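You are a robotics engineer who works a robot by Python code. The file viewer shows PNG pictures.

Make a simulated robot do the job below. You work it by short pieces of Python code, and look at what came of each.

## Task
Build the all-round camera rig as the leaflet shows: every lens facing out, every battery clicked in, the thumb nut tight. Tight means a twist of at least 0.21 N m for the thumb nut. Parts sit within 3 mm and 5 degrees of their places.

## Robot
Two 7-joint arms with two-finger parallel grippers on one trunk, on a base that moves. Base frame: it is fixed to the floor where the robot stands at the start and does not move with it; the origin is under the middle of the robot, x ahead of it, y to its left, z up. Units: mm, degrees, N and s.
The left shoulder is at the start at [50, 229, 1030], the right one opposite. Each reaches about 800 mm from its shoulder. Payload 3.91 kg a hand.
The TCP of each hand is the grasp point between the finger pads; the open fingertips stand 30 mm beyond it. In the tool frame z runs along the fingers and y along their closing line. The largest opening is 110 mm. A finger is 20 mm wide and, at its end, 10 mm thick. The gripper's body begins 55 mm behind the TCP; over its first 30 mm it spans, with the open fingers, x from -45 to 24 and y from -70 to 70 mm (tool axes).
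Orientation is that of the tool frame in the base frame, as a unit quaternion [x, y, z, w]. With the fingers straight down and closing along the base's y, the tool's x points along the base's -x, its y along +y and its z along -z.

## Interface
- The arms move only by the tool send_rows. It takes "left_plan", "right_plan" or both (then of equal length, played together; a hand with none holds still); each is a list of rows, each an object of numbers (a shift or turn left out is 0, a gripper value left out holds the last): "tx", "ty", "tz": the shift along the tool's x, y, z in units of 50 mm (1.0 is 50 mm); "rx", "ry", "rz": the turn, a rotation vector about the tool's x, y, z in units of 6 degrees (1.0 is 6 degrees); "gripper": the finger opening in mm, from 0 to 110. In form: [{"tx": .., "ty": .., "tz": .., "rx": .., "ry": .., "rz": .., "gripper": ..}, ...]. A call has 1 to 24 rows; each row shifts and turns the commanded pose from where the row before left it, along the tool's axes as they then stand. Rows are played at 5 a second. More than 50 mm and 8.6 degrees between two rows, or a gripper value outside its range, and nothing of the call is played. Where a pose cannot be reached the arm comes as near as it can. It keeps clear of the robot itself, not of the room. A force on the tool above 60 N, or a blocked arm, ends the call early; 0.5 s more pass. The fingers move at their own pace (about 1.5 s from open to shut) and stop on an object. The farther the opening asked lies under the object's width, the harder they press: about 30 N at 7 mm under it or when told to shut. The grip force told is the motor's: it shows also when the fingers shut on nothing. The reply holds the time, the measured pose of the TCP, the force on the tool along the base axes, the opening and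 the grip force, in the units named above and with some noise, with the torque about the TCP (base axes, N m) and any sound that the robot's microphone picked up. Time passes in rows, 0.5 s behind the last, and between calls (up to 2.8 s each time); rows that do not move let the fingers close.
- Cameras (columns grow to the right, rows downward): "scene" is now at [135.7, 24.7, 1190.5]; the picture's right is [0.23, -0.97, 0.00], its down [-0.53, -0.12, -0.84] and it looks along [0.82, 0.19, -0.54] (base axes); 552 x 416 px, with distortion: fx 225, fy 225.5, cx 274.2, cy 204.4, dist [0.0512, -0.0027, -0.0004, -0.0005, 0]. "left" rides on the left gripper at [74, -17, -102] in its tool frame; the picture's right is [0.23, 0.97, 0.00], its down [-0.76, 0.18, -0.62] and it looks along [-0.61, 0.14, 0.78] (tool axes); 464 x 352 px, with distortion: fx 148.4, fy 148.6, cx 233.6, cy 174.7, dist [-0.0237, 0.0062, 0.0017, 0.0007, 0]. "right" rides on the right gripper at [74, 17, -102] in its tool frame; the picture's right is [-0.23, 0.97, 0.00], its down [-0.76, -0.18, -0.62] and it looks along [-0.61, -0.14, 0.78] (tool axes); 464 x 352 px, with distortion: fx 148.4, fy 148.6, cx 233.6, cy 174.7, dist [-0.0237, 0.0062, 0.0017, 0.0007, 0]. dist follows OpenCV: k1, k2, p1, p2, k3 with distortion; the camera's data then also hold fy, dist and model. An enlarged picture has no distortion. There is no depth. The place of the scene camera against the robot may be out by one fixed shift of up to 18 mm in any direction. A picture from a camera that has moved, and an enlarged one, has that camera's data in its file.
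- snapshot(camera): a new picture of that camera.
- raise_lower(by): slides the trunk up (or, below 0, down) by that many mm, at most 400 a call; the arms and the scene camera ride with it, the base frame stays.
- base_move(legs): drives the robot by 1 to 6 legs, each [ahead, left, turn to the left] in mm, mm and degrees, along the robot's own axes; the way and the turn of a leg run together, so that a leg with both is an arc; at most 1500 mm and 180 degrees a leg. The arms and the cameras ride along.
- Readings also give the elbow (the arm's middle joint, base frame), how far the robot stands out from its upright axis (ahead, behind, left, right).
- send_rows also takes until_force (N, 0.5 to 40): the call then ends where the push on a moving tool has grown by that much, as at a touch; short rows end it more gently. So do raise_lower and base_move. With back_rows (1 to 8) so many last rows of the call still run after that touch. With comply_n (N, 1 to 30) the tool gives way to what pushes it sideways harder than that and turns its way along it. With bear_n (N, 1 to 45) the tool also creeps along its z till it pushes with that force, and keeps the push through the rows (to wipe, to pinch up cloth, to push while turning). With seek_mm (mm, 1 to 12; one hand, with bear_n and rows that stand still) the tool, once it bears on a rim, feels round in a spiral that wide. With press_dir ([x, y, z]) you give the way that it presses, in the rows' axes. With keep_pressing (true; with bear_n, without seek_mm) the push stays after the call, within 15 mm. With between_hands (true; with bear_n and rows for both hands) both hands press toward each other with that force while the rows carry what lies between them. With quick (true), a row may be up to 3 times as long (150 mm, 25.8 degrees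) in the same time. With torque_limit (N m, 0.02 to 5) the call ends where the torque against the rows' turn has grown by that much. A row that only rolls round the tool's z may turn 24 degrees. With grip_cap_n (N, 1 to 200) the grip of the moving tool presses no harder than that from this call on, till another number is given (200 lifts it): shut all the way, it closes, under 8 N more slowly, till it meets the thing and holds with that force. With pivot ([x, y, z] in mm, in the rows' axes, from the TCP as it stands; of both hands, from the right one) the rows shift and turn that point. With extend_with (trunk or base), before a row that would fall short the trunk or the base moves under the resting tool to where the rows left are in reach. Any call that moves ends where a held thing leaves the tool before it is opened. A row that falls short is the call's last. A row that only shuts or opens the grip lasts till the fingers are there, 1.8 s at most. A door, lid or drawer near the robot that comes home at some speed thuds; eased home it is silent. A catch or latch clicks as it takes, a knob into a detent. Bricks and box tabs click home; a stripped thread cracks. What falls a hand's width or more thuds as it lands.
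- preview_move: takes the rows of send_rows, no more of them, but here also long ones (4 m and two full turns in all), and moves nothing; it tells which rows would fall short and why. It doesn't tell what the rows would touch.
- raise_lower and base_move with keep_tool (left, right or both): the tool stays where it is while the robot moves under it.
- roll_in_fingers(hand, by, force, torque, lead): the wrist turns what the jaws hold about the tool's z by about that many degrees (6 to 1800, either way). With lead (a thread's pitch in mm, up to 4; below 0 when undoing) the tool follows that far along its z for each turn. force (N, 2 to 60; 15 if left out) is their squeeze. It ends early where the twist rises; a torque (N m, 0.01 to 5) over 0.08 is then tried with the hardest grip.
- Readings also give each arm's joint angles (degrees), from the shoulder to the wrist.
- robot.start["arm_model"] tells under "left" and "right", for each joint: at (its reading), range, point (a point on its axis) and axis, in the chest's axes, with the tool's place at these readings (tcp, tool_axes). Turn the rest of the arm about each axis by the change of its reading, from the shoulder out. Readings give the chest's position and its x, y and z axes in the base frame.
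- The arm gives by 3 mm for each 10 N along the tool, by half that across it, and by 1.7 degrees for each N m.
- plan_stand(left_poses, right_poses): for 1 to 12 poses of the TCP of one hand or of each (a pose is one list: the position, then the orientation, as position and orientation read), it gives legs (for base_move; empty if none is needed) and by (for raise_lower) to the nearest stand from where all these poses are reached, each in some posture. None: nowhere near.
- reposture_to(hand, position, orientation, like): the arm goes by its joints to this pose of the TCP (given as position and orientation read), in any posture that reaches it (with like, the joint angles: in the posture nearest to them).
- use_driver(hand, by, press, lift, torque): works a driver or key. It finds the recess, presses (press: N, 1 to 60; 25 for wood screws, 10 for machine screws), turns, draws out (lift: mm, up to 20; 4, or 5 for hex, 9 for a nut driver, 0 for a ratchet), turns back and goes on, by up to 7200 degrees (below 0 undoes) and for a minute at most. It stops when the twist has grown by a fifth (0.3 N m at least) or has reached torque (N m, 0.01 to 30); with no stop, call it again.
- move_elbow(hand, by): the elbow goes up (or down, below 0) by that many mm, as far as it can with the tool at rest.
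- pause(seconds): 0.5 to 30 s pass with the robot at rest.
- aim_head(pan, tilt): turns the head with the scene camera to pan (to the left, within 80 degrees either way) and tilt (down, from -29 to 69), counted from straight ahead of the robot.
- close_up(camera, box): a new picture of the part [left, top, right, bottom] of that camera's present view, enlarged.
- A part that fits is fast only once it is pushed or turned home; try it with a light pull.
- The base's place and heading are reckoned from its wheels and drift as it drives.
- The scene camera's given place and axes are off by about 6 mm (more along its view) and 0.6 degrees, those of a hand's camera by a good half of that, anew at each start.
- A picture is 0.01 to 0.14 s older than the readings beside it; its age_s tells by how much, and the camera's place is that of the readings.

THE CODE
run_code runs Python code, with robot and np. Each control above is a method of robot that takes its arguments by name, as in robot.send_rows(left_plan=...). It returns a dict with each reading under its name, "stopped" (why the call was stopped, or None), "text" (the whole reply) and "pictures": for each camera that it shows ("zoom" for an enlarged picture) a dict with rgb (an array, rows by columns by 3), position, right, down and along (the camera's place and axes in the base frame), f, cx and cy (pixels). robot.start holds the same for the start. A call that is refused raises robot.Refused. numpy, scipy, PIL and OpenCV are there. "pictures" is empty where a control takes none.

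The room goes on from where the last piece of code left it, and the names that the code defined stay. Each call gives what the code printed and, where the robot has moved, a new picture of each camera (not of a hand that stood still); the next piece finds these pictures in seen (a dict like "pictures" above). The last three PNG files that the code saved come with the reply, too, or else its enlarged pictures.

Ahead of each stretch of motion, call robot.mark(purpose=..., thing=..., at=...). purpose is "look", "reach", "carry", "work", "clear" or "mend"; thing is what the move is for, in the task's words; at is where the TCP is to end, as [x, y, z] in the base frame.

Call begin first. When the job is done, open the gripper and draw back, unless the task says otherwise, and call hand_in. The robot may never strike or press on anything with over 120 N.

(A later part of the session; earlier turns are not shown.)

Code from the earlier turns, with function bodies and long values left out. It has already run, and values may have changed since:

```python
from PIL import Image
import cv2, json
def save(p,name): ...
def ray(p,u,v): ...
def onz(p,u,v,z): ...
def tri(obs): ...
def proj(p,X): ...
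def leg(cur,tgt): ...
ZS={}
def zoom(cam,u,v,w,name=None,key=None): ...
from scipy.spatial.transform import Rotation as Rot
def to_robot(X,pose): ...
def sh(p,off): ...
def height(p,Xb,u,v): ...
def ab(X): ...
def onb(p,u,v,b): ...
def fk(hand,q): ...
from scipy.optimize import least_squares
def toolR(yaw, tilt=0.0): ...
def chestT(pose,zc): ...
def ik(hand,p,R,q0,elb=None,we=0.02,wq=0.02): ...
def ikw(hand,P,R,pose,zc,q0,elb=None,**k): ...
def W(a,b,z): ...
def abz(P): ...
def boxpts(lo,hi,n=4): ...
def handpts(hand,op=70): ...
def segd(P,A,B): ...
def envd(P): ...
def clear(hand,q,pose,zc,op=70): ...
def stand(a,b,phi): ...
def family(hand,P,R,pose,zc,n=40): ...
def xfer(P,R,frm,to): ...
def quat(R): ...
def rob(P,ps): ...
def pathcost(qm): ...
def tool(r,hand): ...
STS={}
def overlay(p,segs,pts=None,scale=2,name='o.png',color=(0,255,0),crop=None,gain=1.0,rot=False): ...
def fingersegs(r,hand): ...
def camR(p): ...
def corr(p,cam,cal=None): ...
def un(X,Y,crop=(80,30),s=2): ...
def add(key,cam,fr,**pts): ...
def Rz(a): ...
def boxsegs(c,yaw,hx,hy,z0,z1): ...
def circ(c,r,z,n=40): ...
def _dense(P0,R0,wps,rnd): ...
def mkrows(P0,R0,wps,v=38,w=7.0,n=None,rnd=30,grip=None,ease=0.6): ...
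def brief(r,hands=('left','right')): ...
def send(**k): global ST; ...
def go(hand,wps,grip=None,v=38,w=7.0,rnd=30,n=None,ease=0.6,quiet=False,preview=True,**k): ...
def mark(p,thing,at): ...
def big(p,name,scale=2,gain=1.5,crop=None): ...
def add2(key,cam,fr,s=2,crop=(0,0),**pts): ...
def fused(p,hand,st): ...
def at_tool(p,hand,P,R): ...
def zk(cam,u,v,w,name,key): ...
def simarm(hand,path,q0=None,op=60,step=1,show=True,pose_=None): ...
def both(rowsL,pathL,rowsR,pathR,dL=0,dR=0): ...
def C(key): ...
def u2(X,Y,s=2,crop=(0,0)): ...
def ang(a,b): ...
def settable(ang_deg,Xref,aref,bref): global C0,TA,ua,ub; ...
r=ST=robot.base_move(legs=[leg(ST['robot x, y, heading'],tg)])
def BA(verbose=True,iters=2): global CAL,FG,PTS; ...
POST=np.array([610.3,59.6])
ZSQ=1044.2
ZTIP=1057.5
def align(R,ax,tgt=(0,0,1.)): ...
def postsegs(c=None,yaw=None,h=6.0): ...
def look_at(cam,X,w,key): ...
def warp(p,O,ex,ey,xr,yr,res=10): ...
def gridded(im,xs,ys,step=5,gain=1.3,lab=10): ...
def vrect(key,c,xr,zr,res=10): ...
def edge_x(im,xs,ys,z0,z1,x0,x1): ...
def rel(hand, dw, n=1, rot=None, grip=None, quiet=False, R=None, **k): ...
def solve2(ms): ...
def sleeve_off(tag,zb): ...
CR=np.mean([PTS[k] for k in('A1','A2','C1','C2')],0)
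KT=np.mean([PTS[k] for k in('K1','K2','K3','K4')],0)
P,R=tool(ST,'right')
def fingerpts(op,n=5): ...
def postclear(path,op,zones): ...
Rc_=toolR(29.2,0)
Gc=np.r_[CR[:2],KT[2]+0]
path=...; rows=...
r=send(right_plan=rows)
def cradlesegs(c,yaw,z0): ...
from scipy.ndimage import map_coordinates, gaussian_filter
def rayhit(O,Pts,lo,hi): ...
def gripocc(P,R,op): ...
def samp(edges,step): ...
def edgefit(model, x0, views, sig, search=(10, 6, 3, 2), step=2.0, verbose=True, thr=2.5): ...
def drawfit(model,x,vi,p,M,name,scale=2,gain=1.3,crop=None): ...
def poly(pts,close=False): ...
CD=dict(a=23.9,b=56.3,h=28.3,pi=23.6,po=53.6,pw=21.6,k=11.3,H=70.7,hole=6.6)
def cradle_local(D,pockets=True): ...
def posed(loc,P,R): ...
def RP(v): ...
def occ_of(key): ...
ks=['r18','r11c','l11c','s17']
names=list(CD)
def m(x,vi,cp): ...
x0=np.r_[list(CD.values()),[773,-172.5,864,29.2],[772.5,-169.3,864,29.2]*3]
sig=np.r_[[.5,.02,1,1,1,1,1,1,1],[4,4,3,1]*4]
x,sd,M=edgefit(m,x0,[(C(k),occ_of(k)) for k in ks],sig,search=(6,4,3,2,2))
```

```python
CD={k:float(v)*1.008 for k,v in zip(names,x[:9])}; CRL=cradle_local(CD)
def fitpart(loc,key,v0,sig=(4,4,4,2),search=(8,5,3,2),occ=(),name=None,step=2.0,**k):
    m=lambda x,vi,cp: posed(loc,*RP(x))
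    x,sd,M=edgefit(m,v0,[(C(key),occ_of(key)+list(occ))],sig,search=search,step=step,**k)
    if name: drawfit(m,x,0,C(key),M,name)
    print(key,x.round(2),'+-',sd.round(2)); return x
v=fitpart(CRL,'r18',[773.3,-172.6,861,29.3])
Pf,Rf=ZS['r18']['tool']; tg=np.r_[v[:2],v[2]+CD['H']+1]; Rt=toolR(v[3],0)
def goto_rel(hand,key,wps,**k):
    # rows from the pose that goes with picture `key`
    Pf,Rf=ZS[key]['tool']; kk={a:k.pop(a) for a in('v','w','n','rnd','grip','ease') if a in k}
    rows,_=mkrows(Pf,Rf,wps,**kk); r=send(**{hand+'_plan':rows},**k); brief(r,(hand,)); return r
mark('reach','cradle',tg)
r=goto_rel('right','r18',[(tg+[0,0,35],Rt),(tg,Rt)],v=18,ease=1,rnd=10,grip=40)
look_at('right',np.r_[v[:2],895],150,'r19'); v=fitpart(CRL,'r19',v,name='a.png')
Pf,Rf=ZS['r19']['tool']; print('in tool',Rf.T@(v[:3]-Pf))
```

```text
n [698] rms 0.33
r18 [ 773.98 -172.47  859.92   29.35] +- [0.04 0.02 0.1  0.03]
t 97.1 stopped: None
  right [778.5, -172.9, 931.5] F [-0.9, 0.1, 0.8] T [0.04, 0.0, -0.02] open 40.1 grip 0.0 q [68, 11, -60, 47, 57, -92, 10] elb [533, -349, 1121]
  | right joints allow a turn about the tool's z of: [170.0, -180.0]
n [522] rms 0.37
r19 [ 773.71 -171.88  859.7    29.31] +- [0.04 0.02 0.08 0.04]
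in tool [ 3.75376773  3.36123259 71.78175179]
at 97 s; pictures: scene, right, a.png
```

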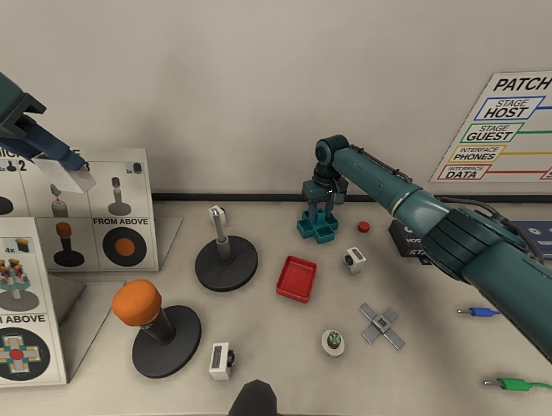

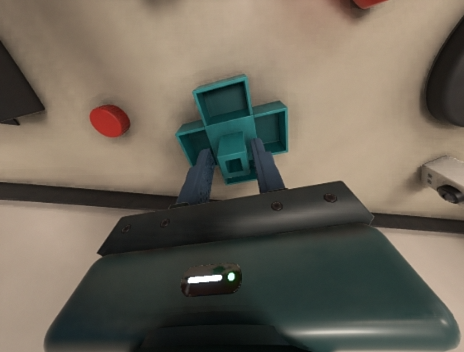

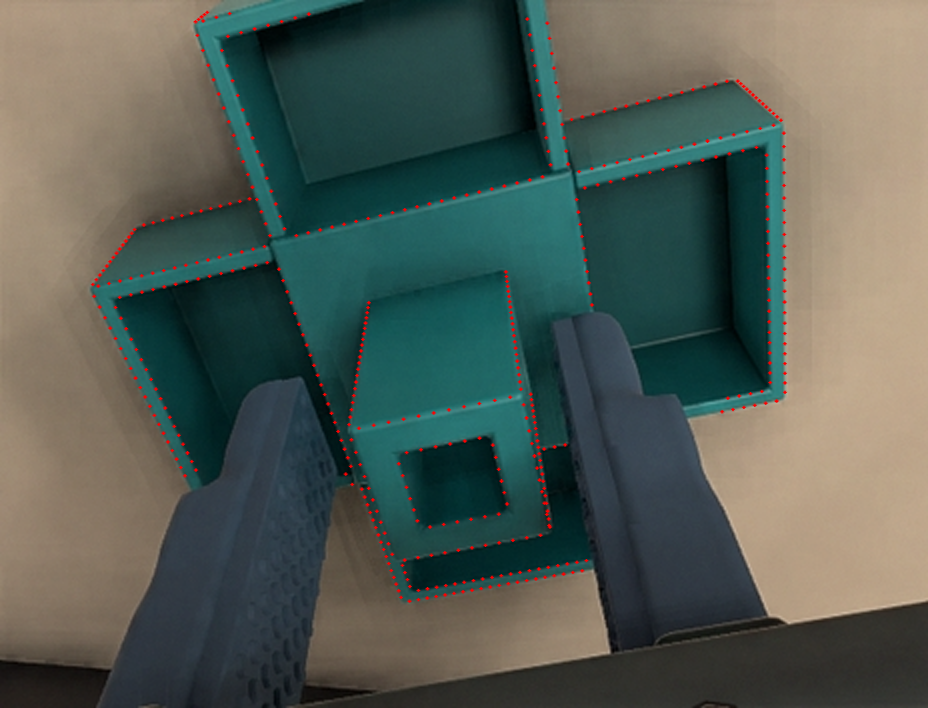

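```python
CMD={}
CMD['left']=tool(ST,'left')
P18,R18=ZS['r18']['tool']; CMD['right']=(Gc+[0,0,55]+(tg-P18),Rt@R18.T@Rc_); print(CMD['right'][0])
def send(**k):
    global ST
    prev=ST; ST=robot.send_rows(**k)
    soft=ST['stopped'] or any(a in k for a in('comply_n','bear_n','seek_mm'))
    for h_ in('left','right'):
        if h_+'_plan' in k:
            if soft: CMD[h_]=tool(ST,h_); continue
            P,R=CMD[h_]
            for row in k[h_+'_plan']:
                P=P+R@np.array([row.get(a,0) for a in('tx','ty','tz')])*50
                R=R@Rot.from_rotvec(np.radians(6*np.array([row.get(a,0) for a in('rx','ry','rz')]))).as_matrix()
            CMD[h_]=(P,R)
    return ST
def lag(hand):
    P,R=tool(ST,hand); return (P-CMD[hand][0]).round(1),np.degrees(Rot.from_matrix(R@CMD[hand][1].T).as_rotvec()).round(2)
def go(hand,wps,grip=None,v=38,w=7.0,rnd=30,n=None,ease=0.8,quiet=False,preview=True,**k):
    rows,_=mkrows(*CMD[hand],wps,v=v,w=w,rnd=rnd,grip=grip,n=n,ease=ease)
    for i in range(0,len(rows),24):
        ch=rows[i:i+24]
        if preview:
            pv=robot.preview_move(**{hand+'_plan':ch})
            if 'every row is in reach' not in pv['text']: print('PREVIEW:',pv['text']); raise RuntimeError('not in reach')
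        r=send(**{hand+'_plan':ch},**k)
        if r['stopped']: break
    if not quiet: brief(r,(hand,)); print('  lag',*lag(hand))
    return r
tg=np.r_[v[:2],v[2]+CD['H']+1]
rows,_=mkrows(*CMD['right'],[(tg,toolR(v[3],0))],n=1,grip=34)
r=send(right_plan=rows+[{'gripper':0}]); brief(r,('right',)); print(lag('right'))
look_at('right',np.r_[v[:2],895],150,'r20'); v=fitpart(CRL,'r20',v,name='a.png')
Pf,Rf=ZS['r20']['tool']; print('in tool',Rf.T@(v[:3]-Pf))
```

```text
[ 778.57548379 -174.06188346  930.79544697]
t 98.2 stopped: None
  right [773.2, -172.8, 932.7] F [-0.6, -0.6, -0.9] T [0.07, -0.02, -0.01] open 23.9 grip 30.4 q [67, 12, -60, 50, 57, -93, 11] elb [532, -354, 1118]
  | right joints allow a turn about the tool's z of: [170.0, -180.0]
(array([-0.5, -0.9,  0.9]), array([ 0.03, -0.11, -0.01]))
n [469] rms 0.35
r20 [ 773.57 -172.    860.34   29.33] +- [0.04 0.03 0.08 0.04]
in tool [-0.33055833  0.08230326 72.44853137]
at 98 s; pictures: scene, right, a.png
```

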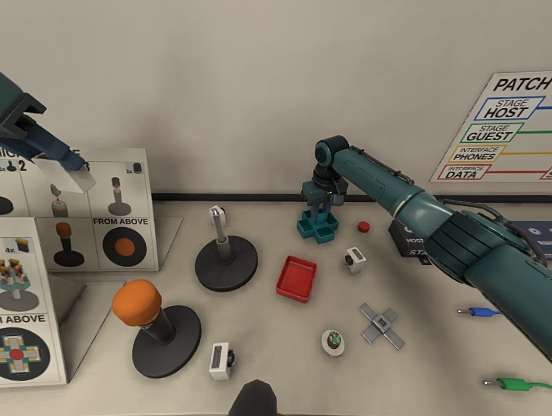

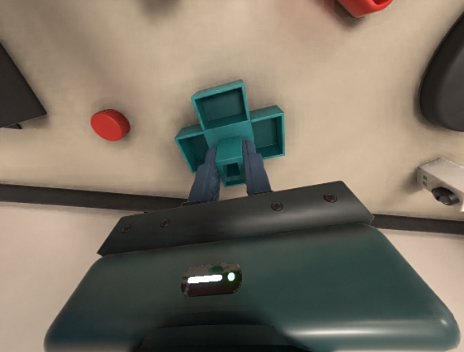

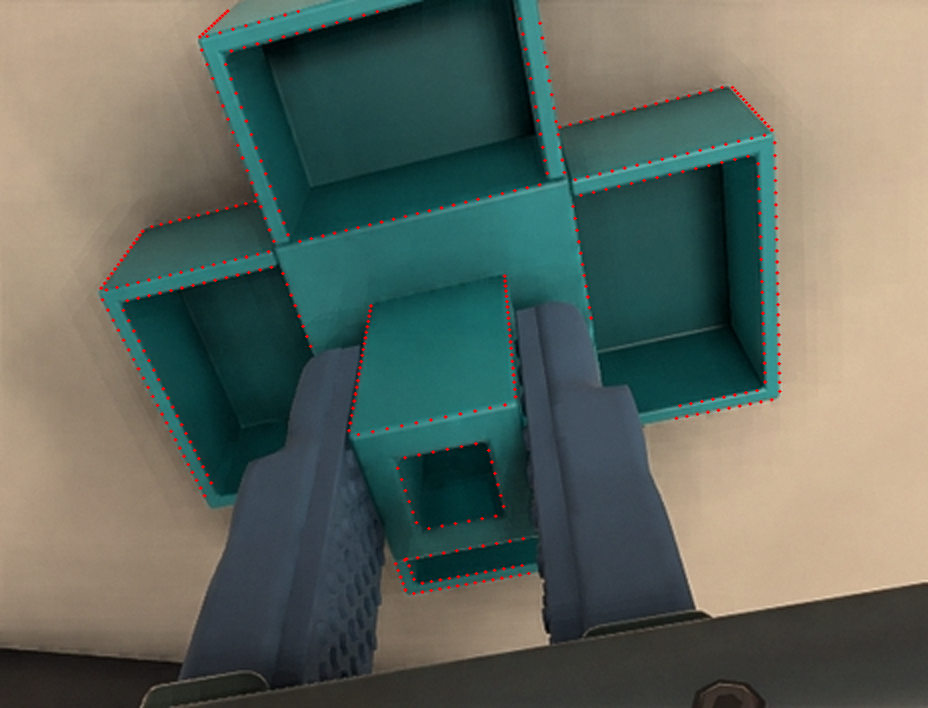

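```python
CR_T=Rf.T@(v[:3]-Pf); CR_R=Rf.T@Rz(v[3])
def hrect(key,c,z,yaw,half=12,res=16,gain=1.2):
    R=Rz(yaw); im,xs,ys=warp(C(key),[c[0],c[1],z],-R[:,1],R[:,0],(-half,half),(-half,half),res); return gridded(im,xs,ys,step=2,gain=gain,lab=4)
ims=[hrect(k,POST,ZSQ,11.7) for k in('r12','r13','l12','l13','s12','l11')]
Image.fromarray(np.vstack([np.hstack(ims[:3]),np.hstack(ims[3:])])).save('a.png')
```

```text
at 98 s; pictures: a.png
```

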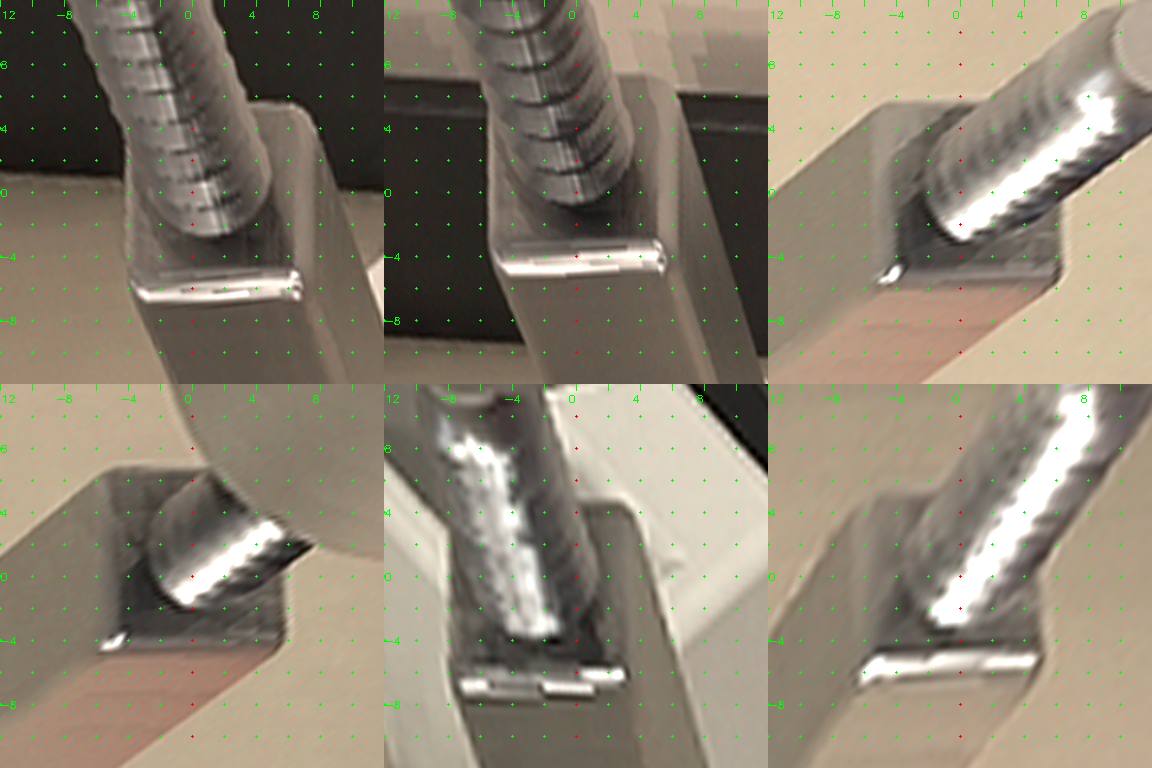

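```python
PYAW=14.3; POST=np.array([610.3,59.3]); ZT=860.5
Rp=Rz(PYAW)@CR_R.T; Ph=np.r_[POST,ZTIP+4]-Rp@CR_T
P,R=CMD['right']
wps=[(P+[0,0,90],R),(np.r_[POST+[55,-75],Ph[2]+28],Rp),(Ph+[0,0,22],Rp),(Ph,Rp)]
rows,path=mkrows(P,R,wps,rnd=50); simarm('right',path,step=3,op=24)
print([(round(np.linalg.norm(p[:2]-POST)),round(p[2]-72.4)) for p,_ in path])
mark('carry','cradle',np.r_[POST,959]-Rp@CR_T)
r=go('right',wps,rnd=50,v=34,ease=1.5)
for cam,w_ in(('right',170),('left',130),('scene',110)): look_at(cam,np.r_[POST,1045],w_,cam[0]+'21')
v0=[*POST,ZTIP+4,PYAW]
for k,n in(('r21','a.png'),('l21','b.png'),('s21','c.png')): overlay(C(k),postsegs()+cradlesegs(POST,PYAW,ZTIP+4),scale=2,gain=1.3,name=n)
```

```text
right [ 412.8 1119.   948.2] [ 68  12 -60  52  58 -95  12] 0.0 {'wall': (65, 74), 'leaf1': (441, 461), 'leaf2': (356, 381)} [ 150. 1264. 1124.]
right [ 399.1 1090.8 1044. ] [  75   11  -57   59   61 -106   21] 0.0 {'wall': (81, 88), 'leaf1': (412, 442), 'leaf2': (328, 367)} [ 162. 1259. 1160.]
right [ 361.3 1012.6 1108.9] [  81    4  -57   62   65 -113   40] 0.0 {'wall': (126, 126), 'leaf1': (328, 379), 'leaf2': (257, 321)} [ 170. 1217. 1189.]
right [ 319.2  927.5 1158.1] [  90   -6  -62   58   74 -113   56] 0.0 {'wall': (174, 168), 'leaf1': (247, 321), 'leaf2': (200, 288)} [ 168. 1162. 1236.]
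right [ 286.9  865.4 1133.9] [  88  -15  -65   55   73 -110   61] 0.0 {'wall': (207, 200), 'leaf1': (173, 251), 'leaf2': (153, 241)} [ 157. 1119. 1227.]
[(283, 876), (283, 909), (274, 943), (252, 972), (223, 994), (194, 1015), (165, 1037), (136, 1058), (105, 1076), (70, 1086), (34, 1085), (3, 1077), (0, 1062)]
t 101.8 stopped: None
  right [608.7, 59.4, 1134.7] F [-0.7, -0.5, -1.1] T [-0.04, -0.01, 0.01] open 23.9 grip 29.9 q [94, -12, -76, 56, 86, -103, 63] elb [523, -220, 1256]
  | right joints allow a turn about the tool's z of: [110.0, -230.0]
  lag [-1.2  0.3  0.8] [-0.11 -0.08 -0.28]
at 102 s; pictures: scene, right, a.png, b.png, c.png
```

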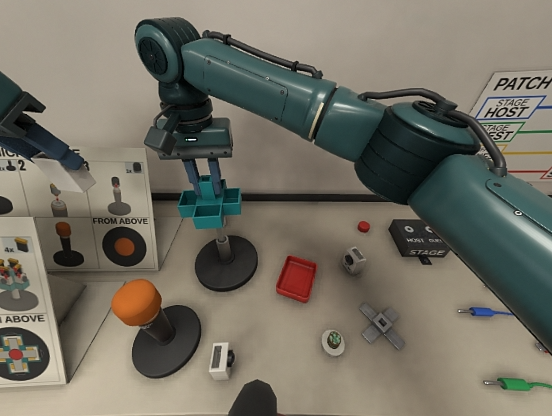

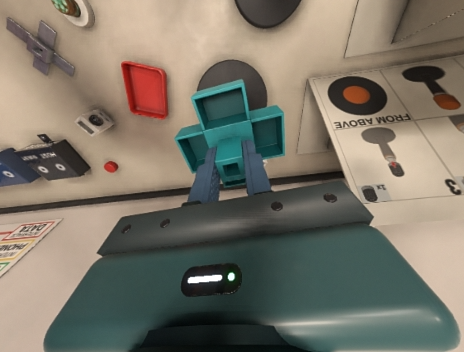

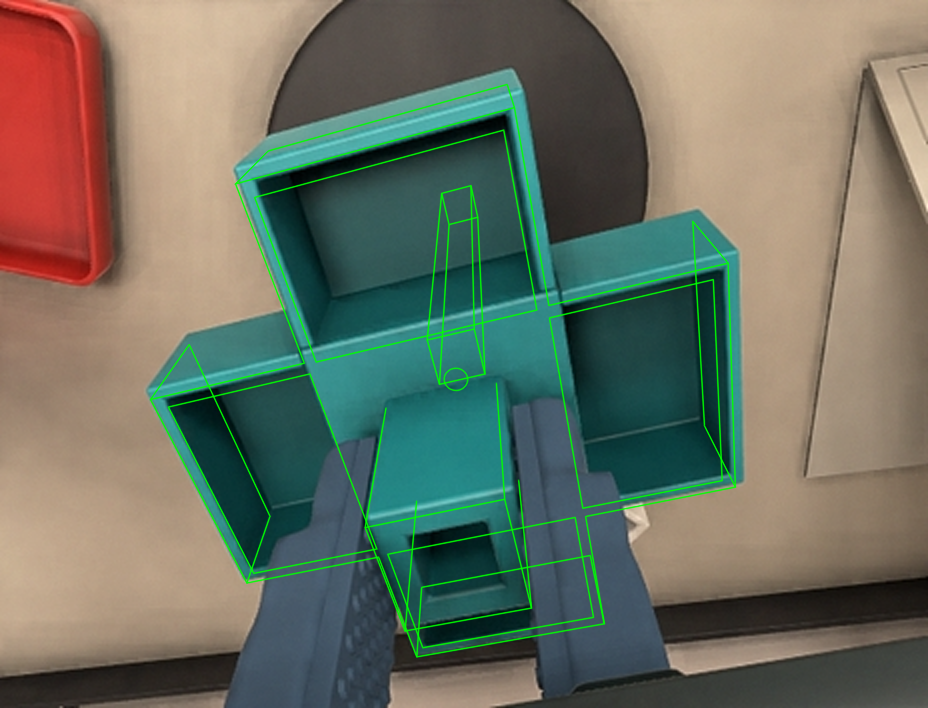

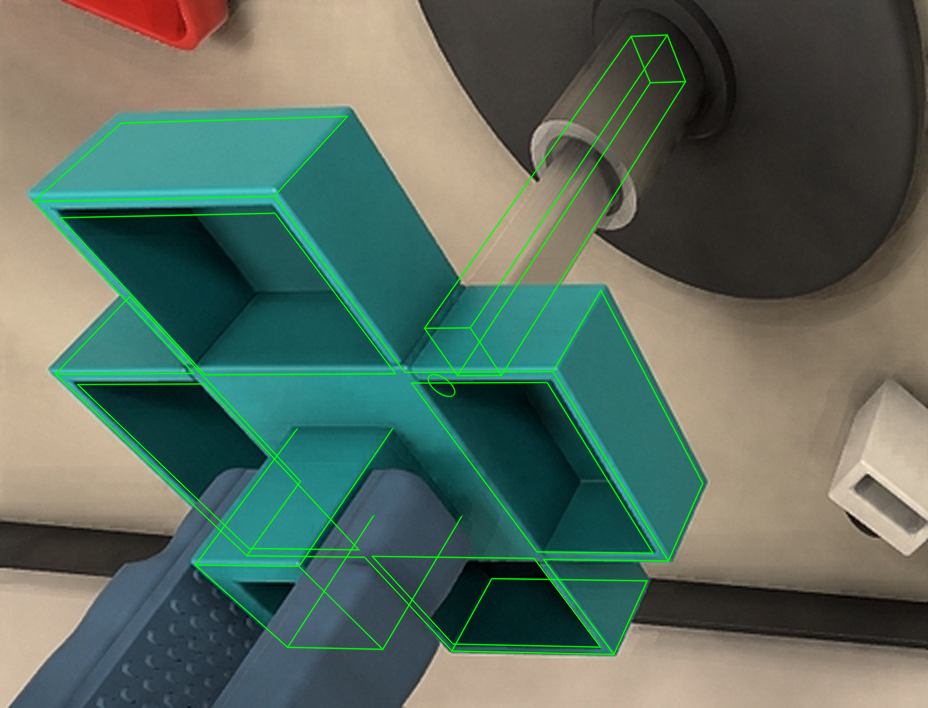

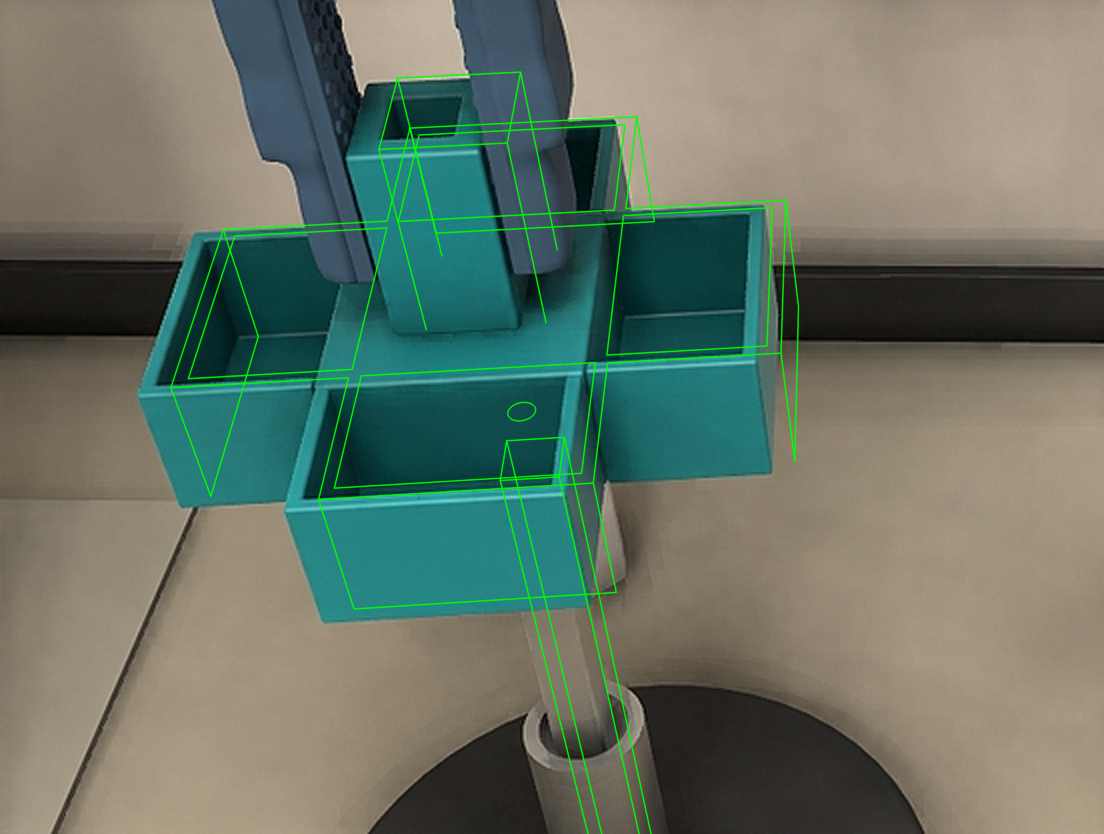

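```python
def post_lat(key,z0,z1,xc=0,hw=(4.5,11)):
    im,xs,ys,ex=vrect(key,POST,(xc-20,xc+20),(z0-2,z1+2))
    a_,b_=edge_x(im,xs,ys,z0,z1,xc-hw[1],xc-hw[0]),edge_x(im,xs,ys,z0,z1,xc+hw[0],xc+hw[1]); return (a_+b_)/2,b_-a_,ex
for k,xc in(('s12',-3),('l12',0)):
    print(k,[(z0,np.round(post_lat(k,z0,z0+12,xc)[:2],2).tolist()) for z0 in(1022,1005,990,975,945)])
vl=fitpart(CRL,'l21',[*POST,1061,PYAW],occ=gripocc(*tool(ST,'right'),24),name='a.png',sig=(4,4,4,2))
vs=fitpart(CRL,'s21',[POST[0]-3,POST[1]+4,1061,PYAW],occ=gripocc(*tool(ST,'right'),24),name='b.png')
vr=fitpart(CRL,'r21',[*POST,1061,PYAW,0,0],sig=(4,4,4,2,2,2))
ims=[]
for k,v_,xc in(('l21',vl,-1),('s21',vs,-4)):
    pl,w_,ex=post_lat(k,975,990,xc); print(k,ex.round(2),'post',pl,w_,'cradle',(v_[:2]-POST)@ex[:2])
    im,xs,ys,ex=vrect(k,POST,(-20,20),(935,1010)); ims.append(gridded(im,xs,ys))
Image.fromarray(np.hstack(ims)).save('c.png')
```

```text
s12 [(1022, [-2.76, 14.2]), (1005, [-2.74, 14.16]), (990, [-2.73, 14.15]), (975, [-2.73, 14.11]), (945, [-4.1, 11.57])]
l12 [(1022, [0.09, 15.66]), (1005, [0.02, 15.58]), (990, [0.0, 15.58]), (975, [0.06, 15.71]), (945, [-0.07, 15.76])]
n [636] rms 0.34
l21 [ 608.48   60.65 1062.09   14.03] +- [0.09 0.09 0.11 0.04]
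n [622] rms 0.37
s21 [ 606.34   63.19 1061.61   14.15] +- [0.15 0.09 0.15 0.04]
n [550] rms 0.27
r21 [ 6.08180e+02  5.97600e+01  1.06184e+03  1.40900e+01 -3.50000e-01
 -2.50000e-01] +- [0.05 0.04 0.08 0.04 0.07 0.07]
l21 [-0.65 -0.76  0.  ] post -1.1400000000000001 15.68 cradle 0.15481514233745577
s21 [ 0.48 -0.88  0.  ] post -4.38 11.1 cradle -5.312336508559328
at 102 s; pictures: a.png, b.png, c.png
```

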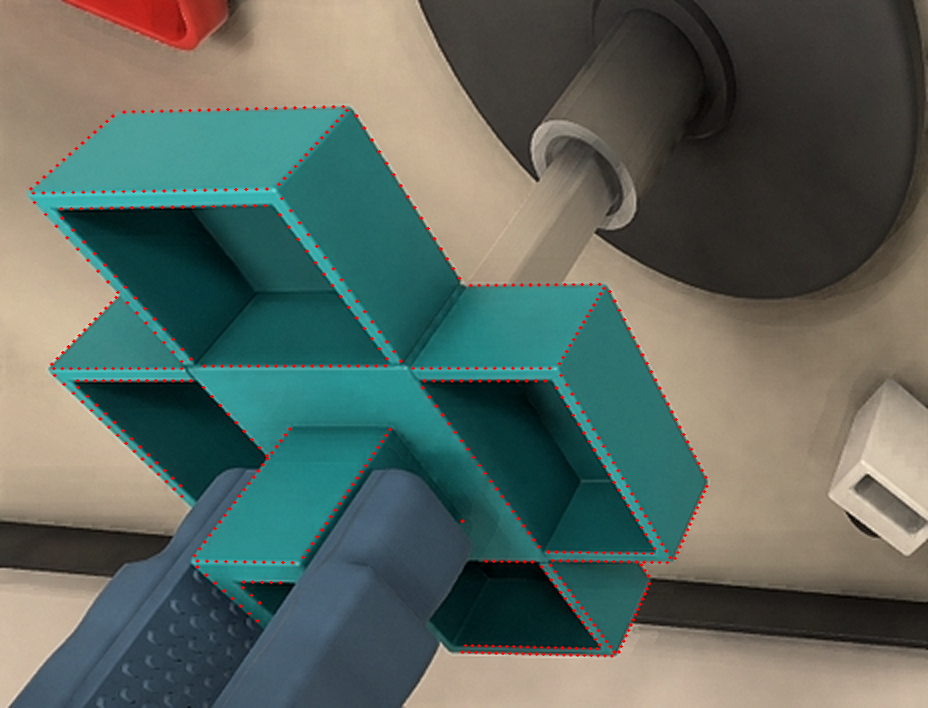

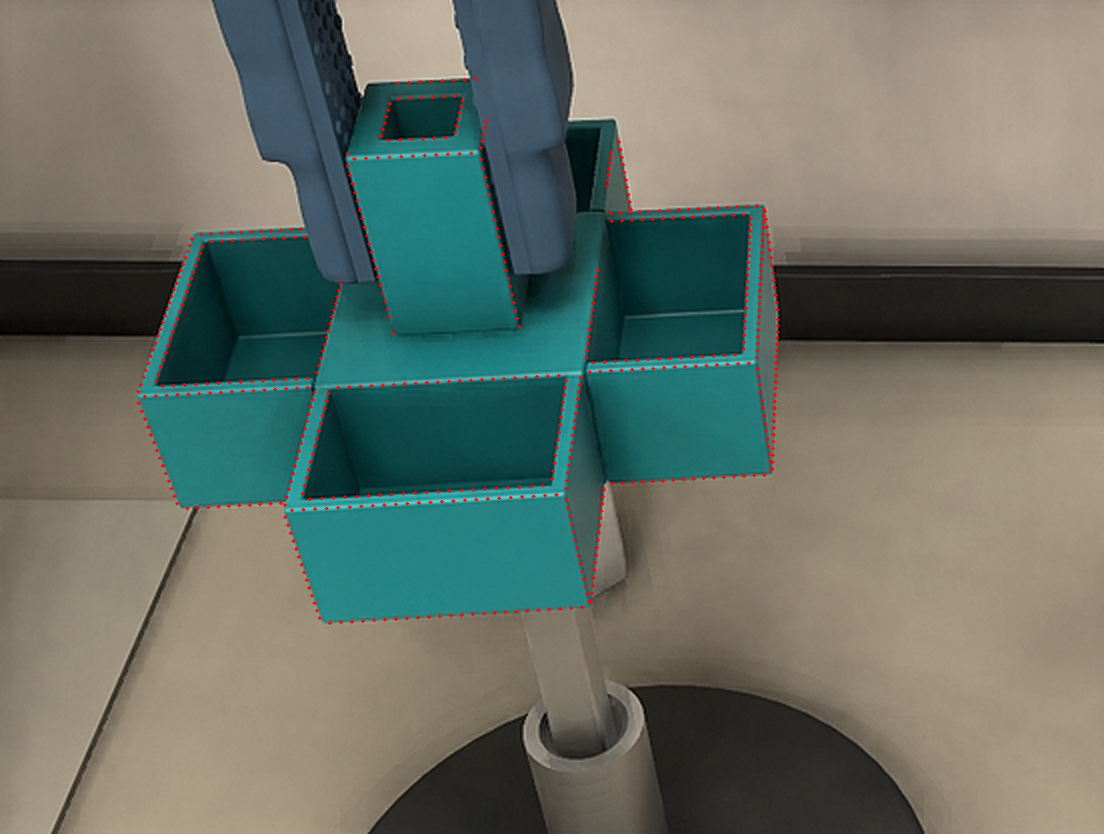

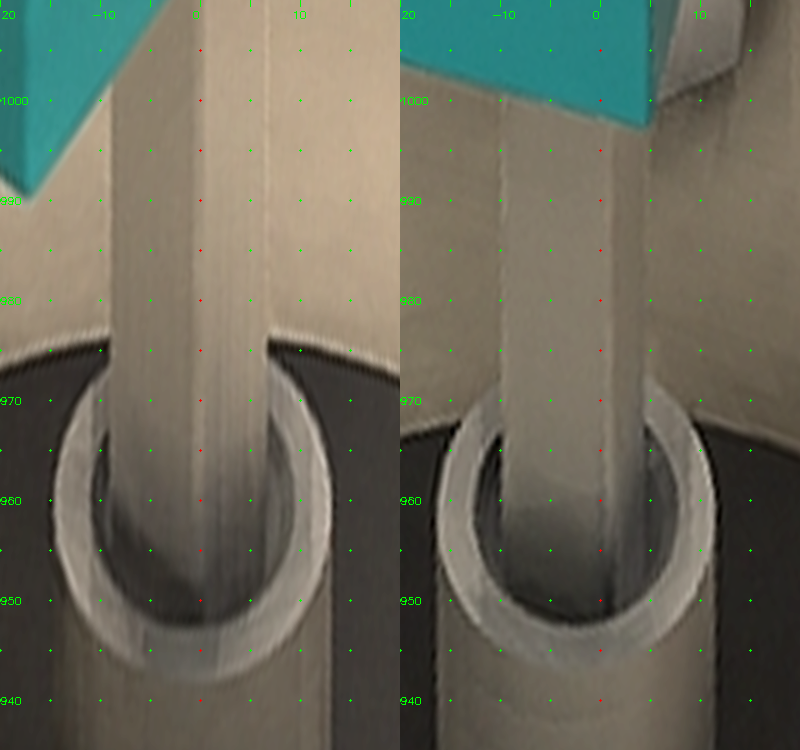

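```python
def step(hand,offs,rot=None,grip=None,quiet=False,**k):
    # offs: list of base-axis offsets from the commanded pose, one per row
    P,R=CMD[hand]; rows=[]; p=P; Rq=R; n=len(offs)
    for i,o in enumerate(offs):
        Rn=R if rot is None else Rot.from_rotvec(np.radians(rot)*min(1,(i+1)/max(1,n-1))).as_matrix()@R
        Pn=P+np.array(o,float); d=Rq.T@(Pn-p)/50; rv=np.degrees(Rot.from_matrix(Rq.T@Rn).as_rotvec())/6
        row=dict(zip(('tx','ty','tz','rx','ry','rz'),map(float,np.r_[d,rv])))
        if grip is not None: row['gripper']=float(grip)
        rows.append(row); p=Pn; Rq=Rn
    r=send(**{hand+'_plan':rows},**k)
    if not quiet: brief(r,(hand,)); print('  lag',*lag(hand))
    return r
def cradle_off(tag,zb):
    ms=[]
    for cam,w_,c0,pl in(('left',130,[0,1],None),('scene',110,[-2,3],None)):
        k=cam[0]+tag; look_at(cam,np.r_[POST,zb-16],w_,k)
        v_=fitpart(CRL,k,[*(POST+c0),zb,PYAW],occ=gripocc(*tool(ST,'right'),24),verbose=False)
        im,xs,ys,ex=vrect(k,POST,(-20,20),(955,985))
        if cam=='left': pl=(edge_x(im,xs,ys,972,978,-11,-6)+edge_x(im,xs,ys,972,978,4.5,9))/2
        else: pl=(edge_x(im,xs,ys,957,961,-19,-14)+edge_x(im,xs,ys,957,961,9,14))/2-0.35
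        print('  post',pl,'cradle',(v_[:2]-POST)@ex[:2]); ms.append((ex,(v_[:2]-POST)@ex[:2]-pl))
    return solve2(ms)
r=step('right',[(2.8,-0.9,-1),(2.8,-0.9,-6),(2.8,-0.9,-12)],until_force=4)
print(cradle_off('22',1050))
```

```text
t 102.9 stopped: None
  right [613.0, 59.7, 1120.1] F [-0.3, 0.5, -1.2] T [0.0, -0.01, 0.0] open 23.9 grip 30.2 q [93, -12, -77, 56, 85, -102, 62] elb [525, -224, 1249]
  | right joints allow a turn about the tool's z of: [110.0, -230.0]
  lag [ 0.3  1.5 -1.8] [-0.11 -0.08 -0.15]
l22 [ 613.68   59.54 1047.85   14.05] +- [0.1  0.09 0.12 0.04]
  post -1.1 cradle -2.383239839614137
s22 [ 611.44   62.21 1047.61   14.17] +- [0.16 0.09 0.16 0.04]
  post -2.845 cradle -2.007124462735299
[1.88517278 0.07474768]
at 103 s; pictures: scene, right, 215_zoom.png, 217_zoom.png
```

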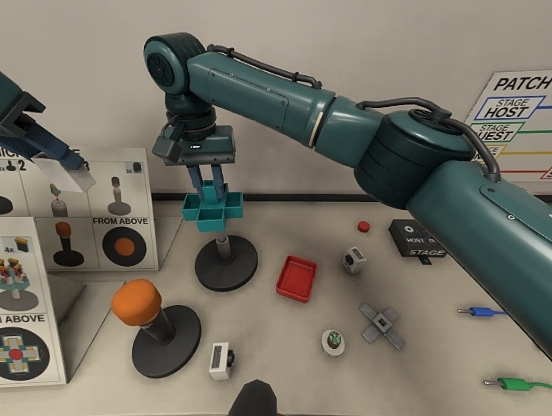

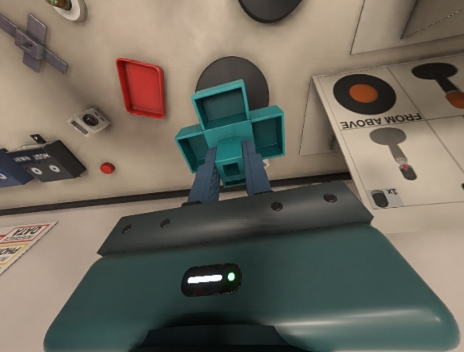

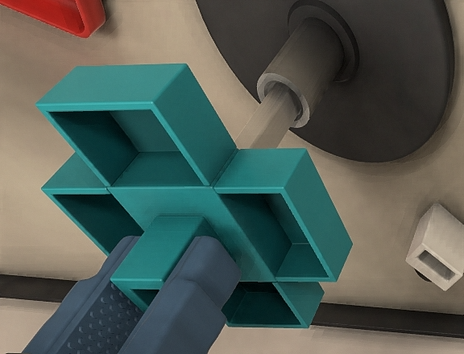

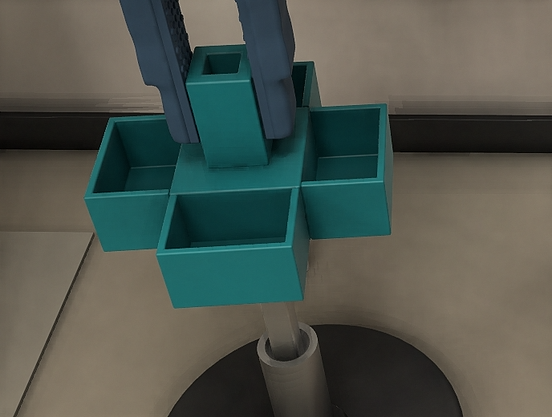

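```python
r=step('right',[(-1.6,0,0),(-1.6,0,-3),(-1.6,0,-6),(-1.6,0,-10),(-1.6,0,-14)],until_force=4,comply_n=2)
print(cradle_off('23',ST['right_position'][2]-72.4))
```

```text
t 104.2 stopped: None
  right [610.4, 58.2, 1105.5] F [-0.4, 0.3, -1.0] T [-0.02, 0.04, 0.02] open 23.9 grip 30.0 q [92, -11, -77, 57, 84, -101, 63] elb [526, -223, 1241]
  | right joints allow a turn about the tool's z of: [110.0, -230.0]
  lag [0. 0. 0.] [0. 0. 0.]
l23 [ 611.96   59.34 1034.27   14.12] +- [0.09 0.09 0.13 0.04]
  post -0.8400000000000003 cradle -1.1091620079719355
s23 [ 609.91   62.1  1033.92   14.13] +- [0.16 0.09 0.16 0.05]
  post -2.855000000000001 cradle -2.645154099497386
[ 0.42299771 -0.00805923]
at 104 s; pictures: scene, right, 221_zoom.png, 223_zoom.png
```

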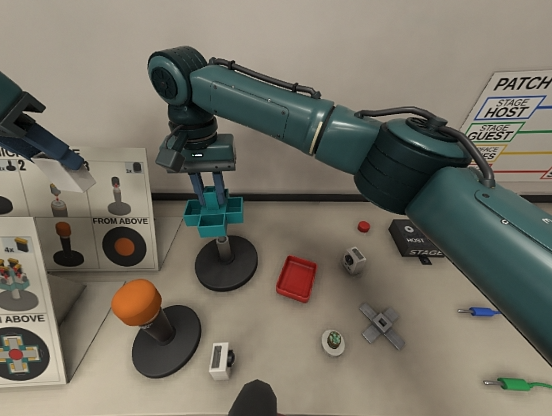

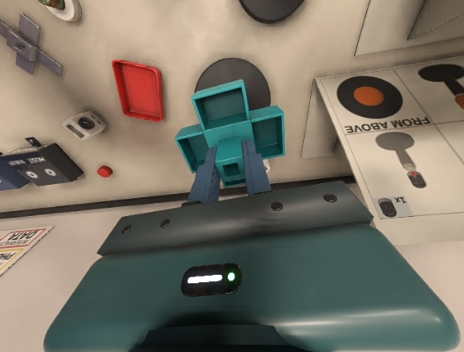

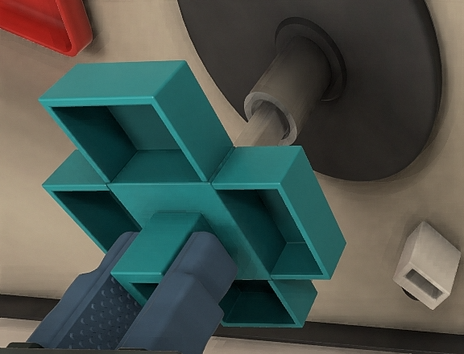

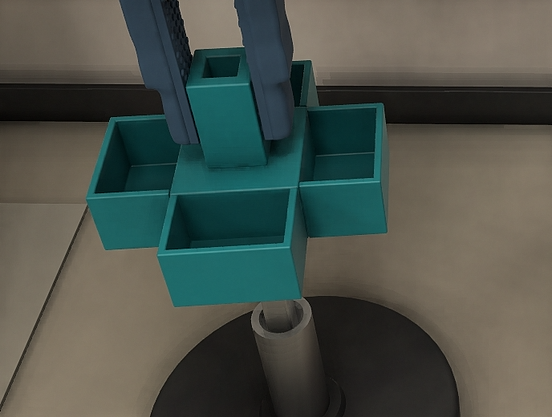

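```python
r=step('right',[(0,0,-8*(i+1)) for i in range(10)],until_force=5,comply_n=2)
look_at('left',np.r_[POST,985],130,'l24'); v=fitpart(CRL,'l24',[611.5,59.5,ST['right_position'][2]-72,PYAW,0,0],sig=(4,4,4,2,2,2),occ=gripocc(*tool(ST,'right'),24),name='a.png')
```

```text
t 108.1 stopped: stopped in row 10 (right hand): the force on the tool changed by as much as was asked; the commanded pose now lies on the row's line, as far along as the tool got
  right [610.9, 59.2, 1030.0] F [-0.9, -1.3, 0.1] T [0.0, 0.02, 0.01] open 23.9 grip 29.7 q [83, -10, -81, 59, 79, -95, 64] elb [525, -229, 1199]
  | right joints allow a turn about the tool's z of: [110.0, -230.0]
  | stopped in row 10 (right hand): the force on the tool changed by as much as was asked; the commanded pose now lies on the row's line, as far along as the tool got
  lag [0. 0. 0.] [0. 0. 0.]
n [575] rms 0.24
l24 [ 6.1238e+02  5.9160e+01  9.5842e+02  1.4100e+01 -1.3000e-01 -2.6000e-01] +- [0.12 0.13 0.19 0.05 0.09 0.09]
at 108 s; pictures: scene, right, a.png
```

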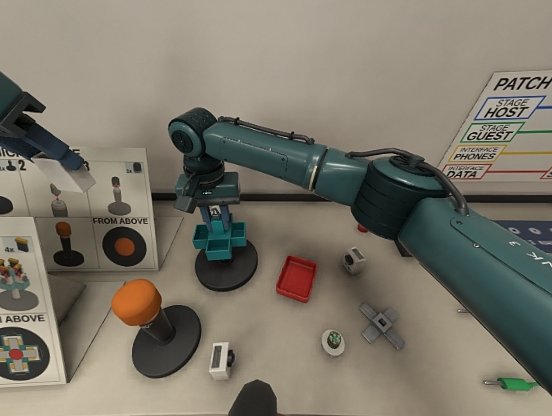

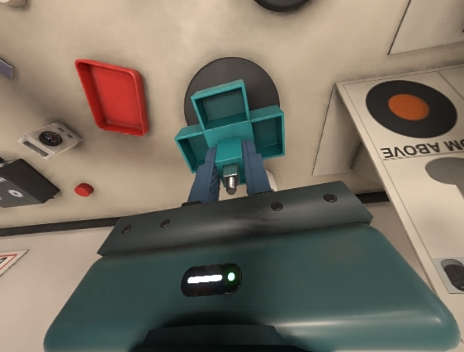

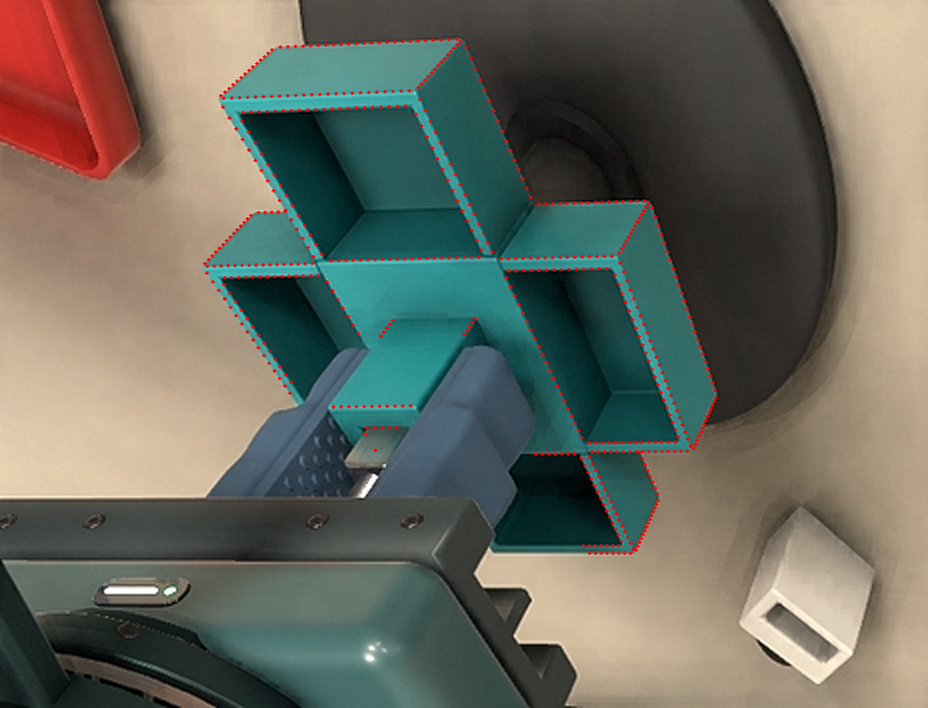

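```python
def rbox_sil(lo,hi,r,c,inner=False):
    lo=np.array(lo,float)+r; hi=np.array(hi,float)-r; E=[]
    for ax in range(3):
        i,j=[a for a in range(3) if a!=ax]
        for si in(0,1):
            for sj in(0,1):
                A=np.zeros(3);B=np.zeros(3); A[ax]=lo[ax];B[ax]=hi[ax]; A[i]=B[i]=(lo,hi)[si][i]; A[j]=B[j]=(lo,hi)[sj][j]
                ni=np.zeros(3);ni[i]=2*si-1; nj=np.zeros(3);nj[j]=2*sj-1
                v=c-A; v[ax]=0; dist=np.linalg.norm(v); v/=dist; n=np.cross(np.eye(3)[ax],v); n*=np.sign(n@(ni+nj)+1e-12)
                E.append((A,B,n,ni,nj,v))
    return E
def rbox_edges(lo,hi,r,c,sel):
    # sel: fixed list of indices chosen once so that the edge list keeps its length
    E=rbox_sil(lo,hi,r,c); return [(E[k][0]+r*E[k][2],E[k][1]+r*E[k][2]) for k in sel]
def rbox_sel(lo,hi,r,c):
    return [k for k,e in enumerate(rbox_sil(lo,hi,r,c)) if (e[3]@e[5])*(e[4]@e[5])<0]
KD=dict(w=20.75,d=13.75,H=57.5,r=1.5,s0=-10.,s1=3.,sw=15.5)
def cam_model(D,P,R,cp,cache,key,slot=True,bottom=True):
    c=R.T@(cp-P); lo=[-D['d'],-D['w'],0]; hi=[D['d'],D['w'],D['H']]
    if key not in cache:
        cache[key]=[k for k in rbox_sel(lo,hi,D['r'],c) if bottom or max(rbox_sil(lo,hi,D['r'],c)[k][0][2],rbox_sil(lo,hi,D['r'],c)[k][1][2])>5]
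    E=rbox_edges(lo,hi,D['r'],c,cache[key])
    if slot: E+=poly([[D['s0'],-D['sw'],D['H']],[D['s1'],-D['sw'],D['H']],[D['s1'],D['sw'],D['H']],[D['s0'],D['sw'],D['H']]],True)
    return np.array(E)@R.T+P,[(P,R,[D['d'],-12,27],[D['d']+8,12,51])]
def init_cam(key,pts,z=ZT+57.5):
    # pts: top corners in 2x picture: rear-left, rear-right (seen along the lens), front-right, front-left
    X=np.array([onz(C(key),*u2(*q),z) for q in pts]); d=(X[2]-X[1])+(X[3]-X[0]); w=(X[0]-X[1])+(X[3]-X[2])
    return [*X.mean(0)[:2],z-57.5,np.degrees(np.arctan2(w[1],w[0]))-90]
v3=init_cam('s17',[(864,666),(739,517),(632,556),(752,708)]); v2=init_cam('l24',[(852,650),(776,591),(740,622),(820,684)]); print(v3,v2)
v3=init_cam('s17',[(864,666),(739,517),(632,556),(752,708)])
look_at('left',[742,125,890],78,'l24c'); zk('scene',222,360,92,None,'s24'); look_at('right',[652,-235,890],78,'r24')
v1=[*W(63,890,ZT),-82]; 
ks=['l3','l4','s17','l24c','s24','r24']; kn=list(KD); cache={}
def m(x,vi,cp):
    D=dict(zip(kn,x[:7])); return cam_model(D,*RP(x[7+4*vi:11+4*vi]),cp,cache,vi)
x0=np.r_[list(KD.values()),[646,804.6,861,-84.6]*2,v3,v2,v1,v3]
for k,i in zip(ks,range(6)): pass
ims=[overlay(C(k),list(m(x0,i,C(k)['position'])[0]),scale=1,name=None)[:352,:464] for i,k in enumerate(ks)]
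Image.fromarray(np.vstack([np.hstack(ims[:3]),np.hstack(ims[3:])])).save('a.png')
```

```text
[np.float64(649.937416109039), np.float64(-256.18192329386005), 860.5, np.float64(-238.68126028473318)] [np.float64(744.2218324103848), np.float64(129.95127864677443), 860.5, np.float64(-36.25555286051205)]
at 108 s; pictures: a.png
```

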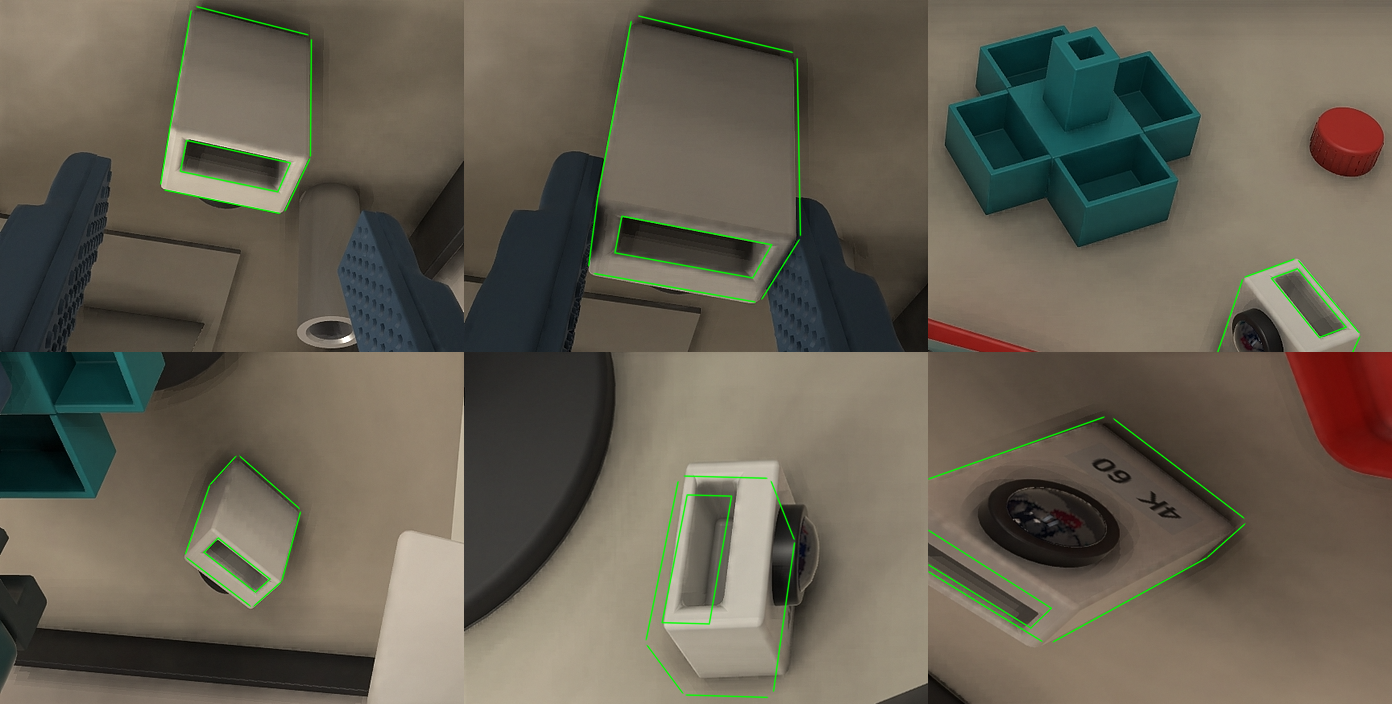

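```python
v1=init_cam('s24',[(2*(688-464),2*(463-352)),(2*(664-464),2*(624-352)),(2*(770-464),2*(624-352)),(2*(779-464),2*(461-352))]); print(v1)
KD['w']=20.6; v3b=list(v3); v3b[0]+=2; v3b[1]-=2
x0=np.r_[list(KD.values()),[646,804.6,861.5,-84.6]*2,v3,v2,v1,v3b]; cache.clear()
sig=np.r_[[.01,1,1.5,.3,1,1,1],[4,4,3,2]*6]
x,sd,M=edgefit(m,x0,[(C(k),occ_of(k)) for k in ks],sig,search=(8,5,3,2,2),step=1.5)
print(dict(zip(kn,x[:7].round(2)))); print(x[7:].reshape(-1,4).round(2)); print(sd[:7].round(2))
ims=[cv2.resize(drawfit(m,x,i,C(k),M,None)[:704,:928],None,fx=.5,fy=.5,interpolation=cv2.INTER_AREA) for i,k in enumerate(ks)]
Image.fromarray(np.vstack([np.hstack(ims[:3]),np.hstack(ims[3:])])).save('a.png'); drawfit(m,x,1,C('l4'),M,'b.png');
```

```text
[np.float64(397.46569149825683), np.float64(-2.882833621097884), 860.5, np.float64(-77.2426932053245)]
n [207, 192, 178, 208, 177, 158] rms 0.36
{'w': np.float64(20.6), 'd': np.float64(13.91), 'H': np.float64(55.87), 'r': np.float64(1.37), 's0': np.float64(-10.41), 's1': np.float64(2.37), 'sw': np.float64(15.22)}
[[ 645.77  804.06  862.05  -85.12]
 [ 645.75  803.3   862.24  -84.68]
 [ 650.28 -256.35  861.65 -239.36]
 [ 744.79  129.51  862.88  -36.17]
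 [ 398.1    -1.4   858.5   -78.72]
 [ 650.81 -258.49  863.34 -239.31]]
[0.   0.05 0.09 0.1  0.05 0.06 0.05]
at 108 s; pictures: a.png, b.png
```

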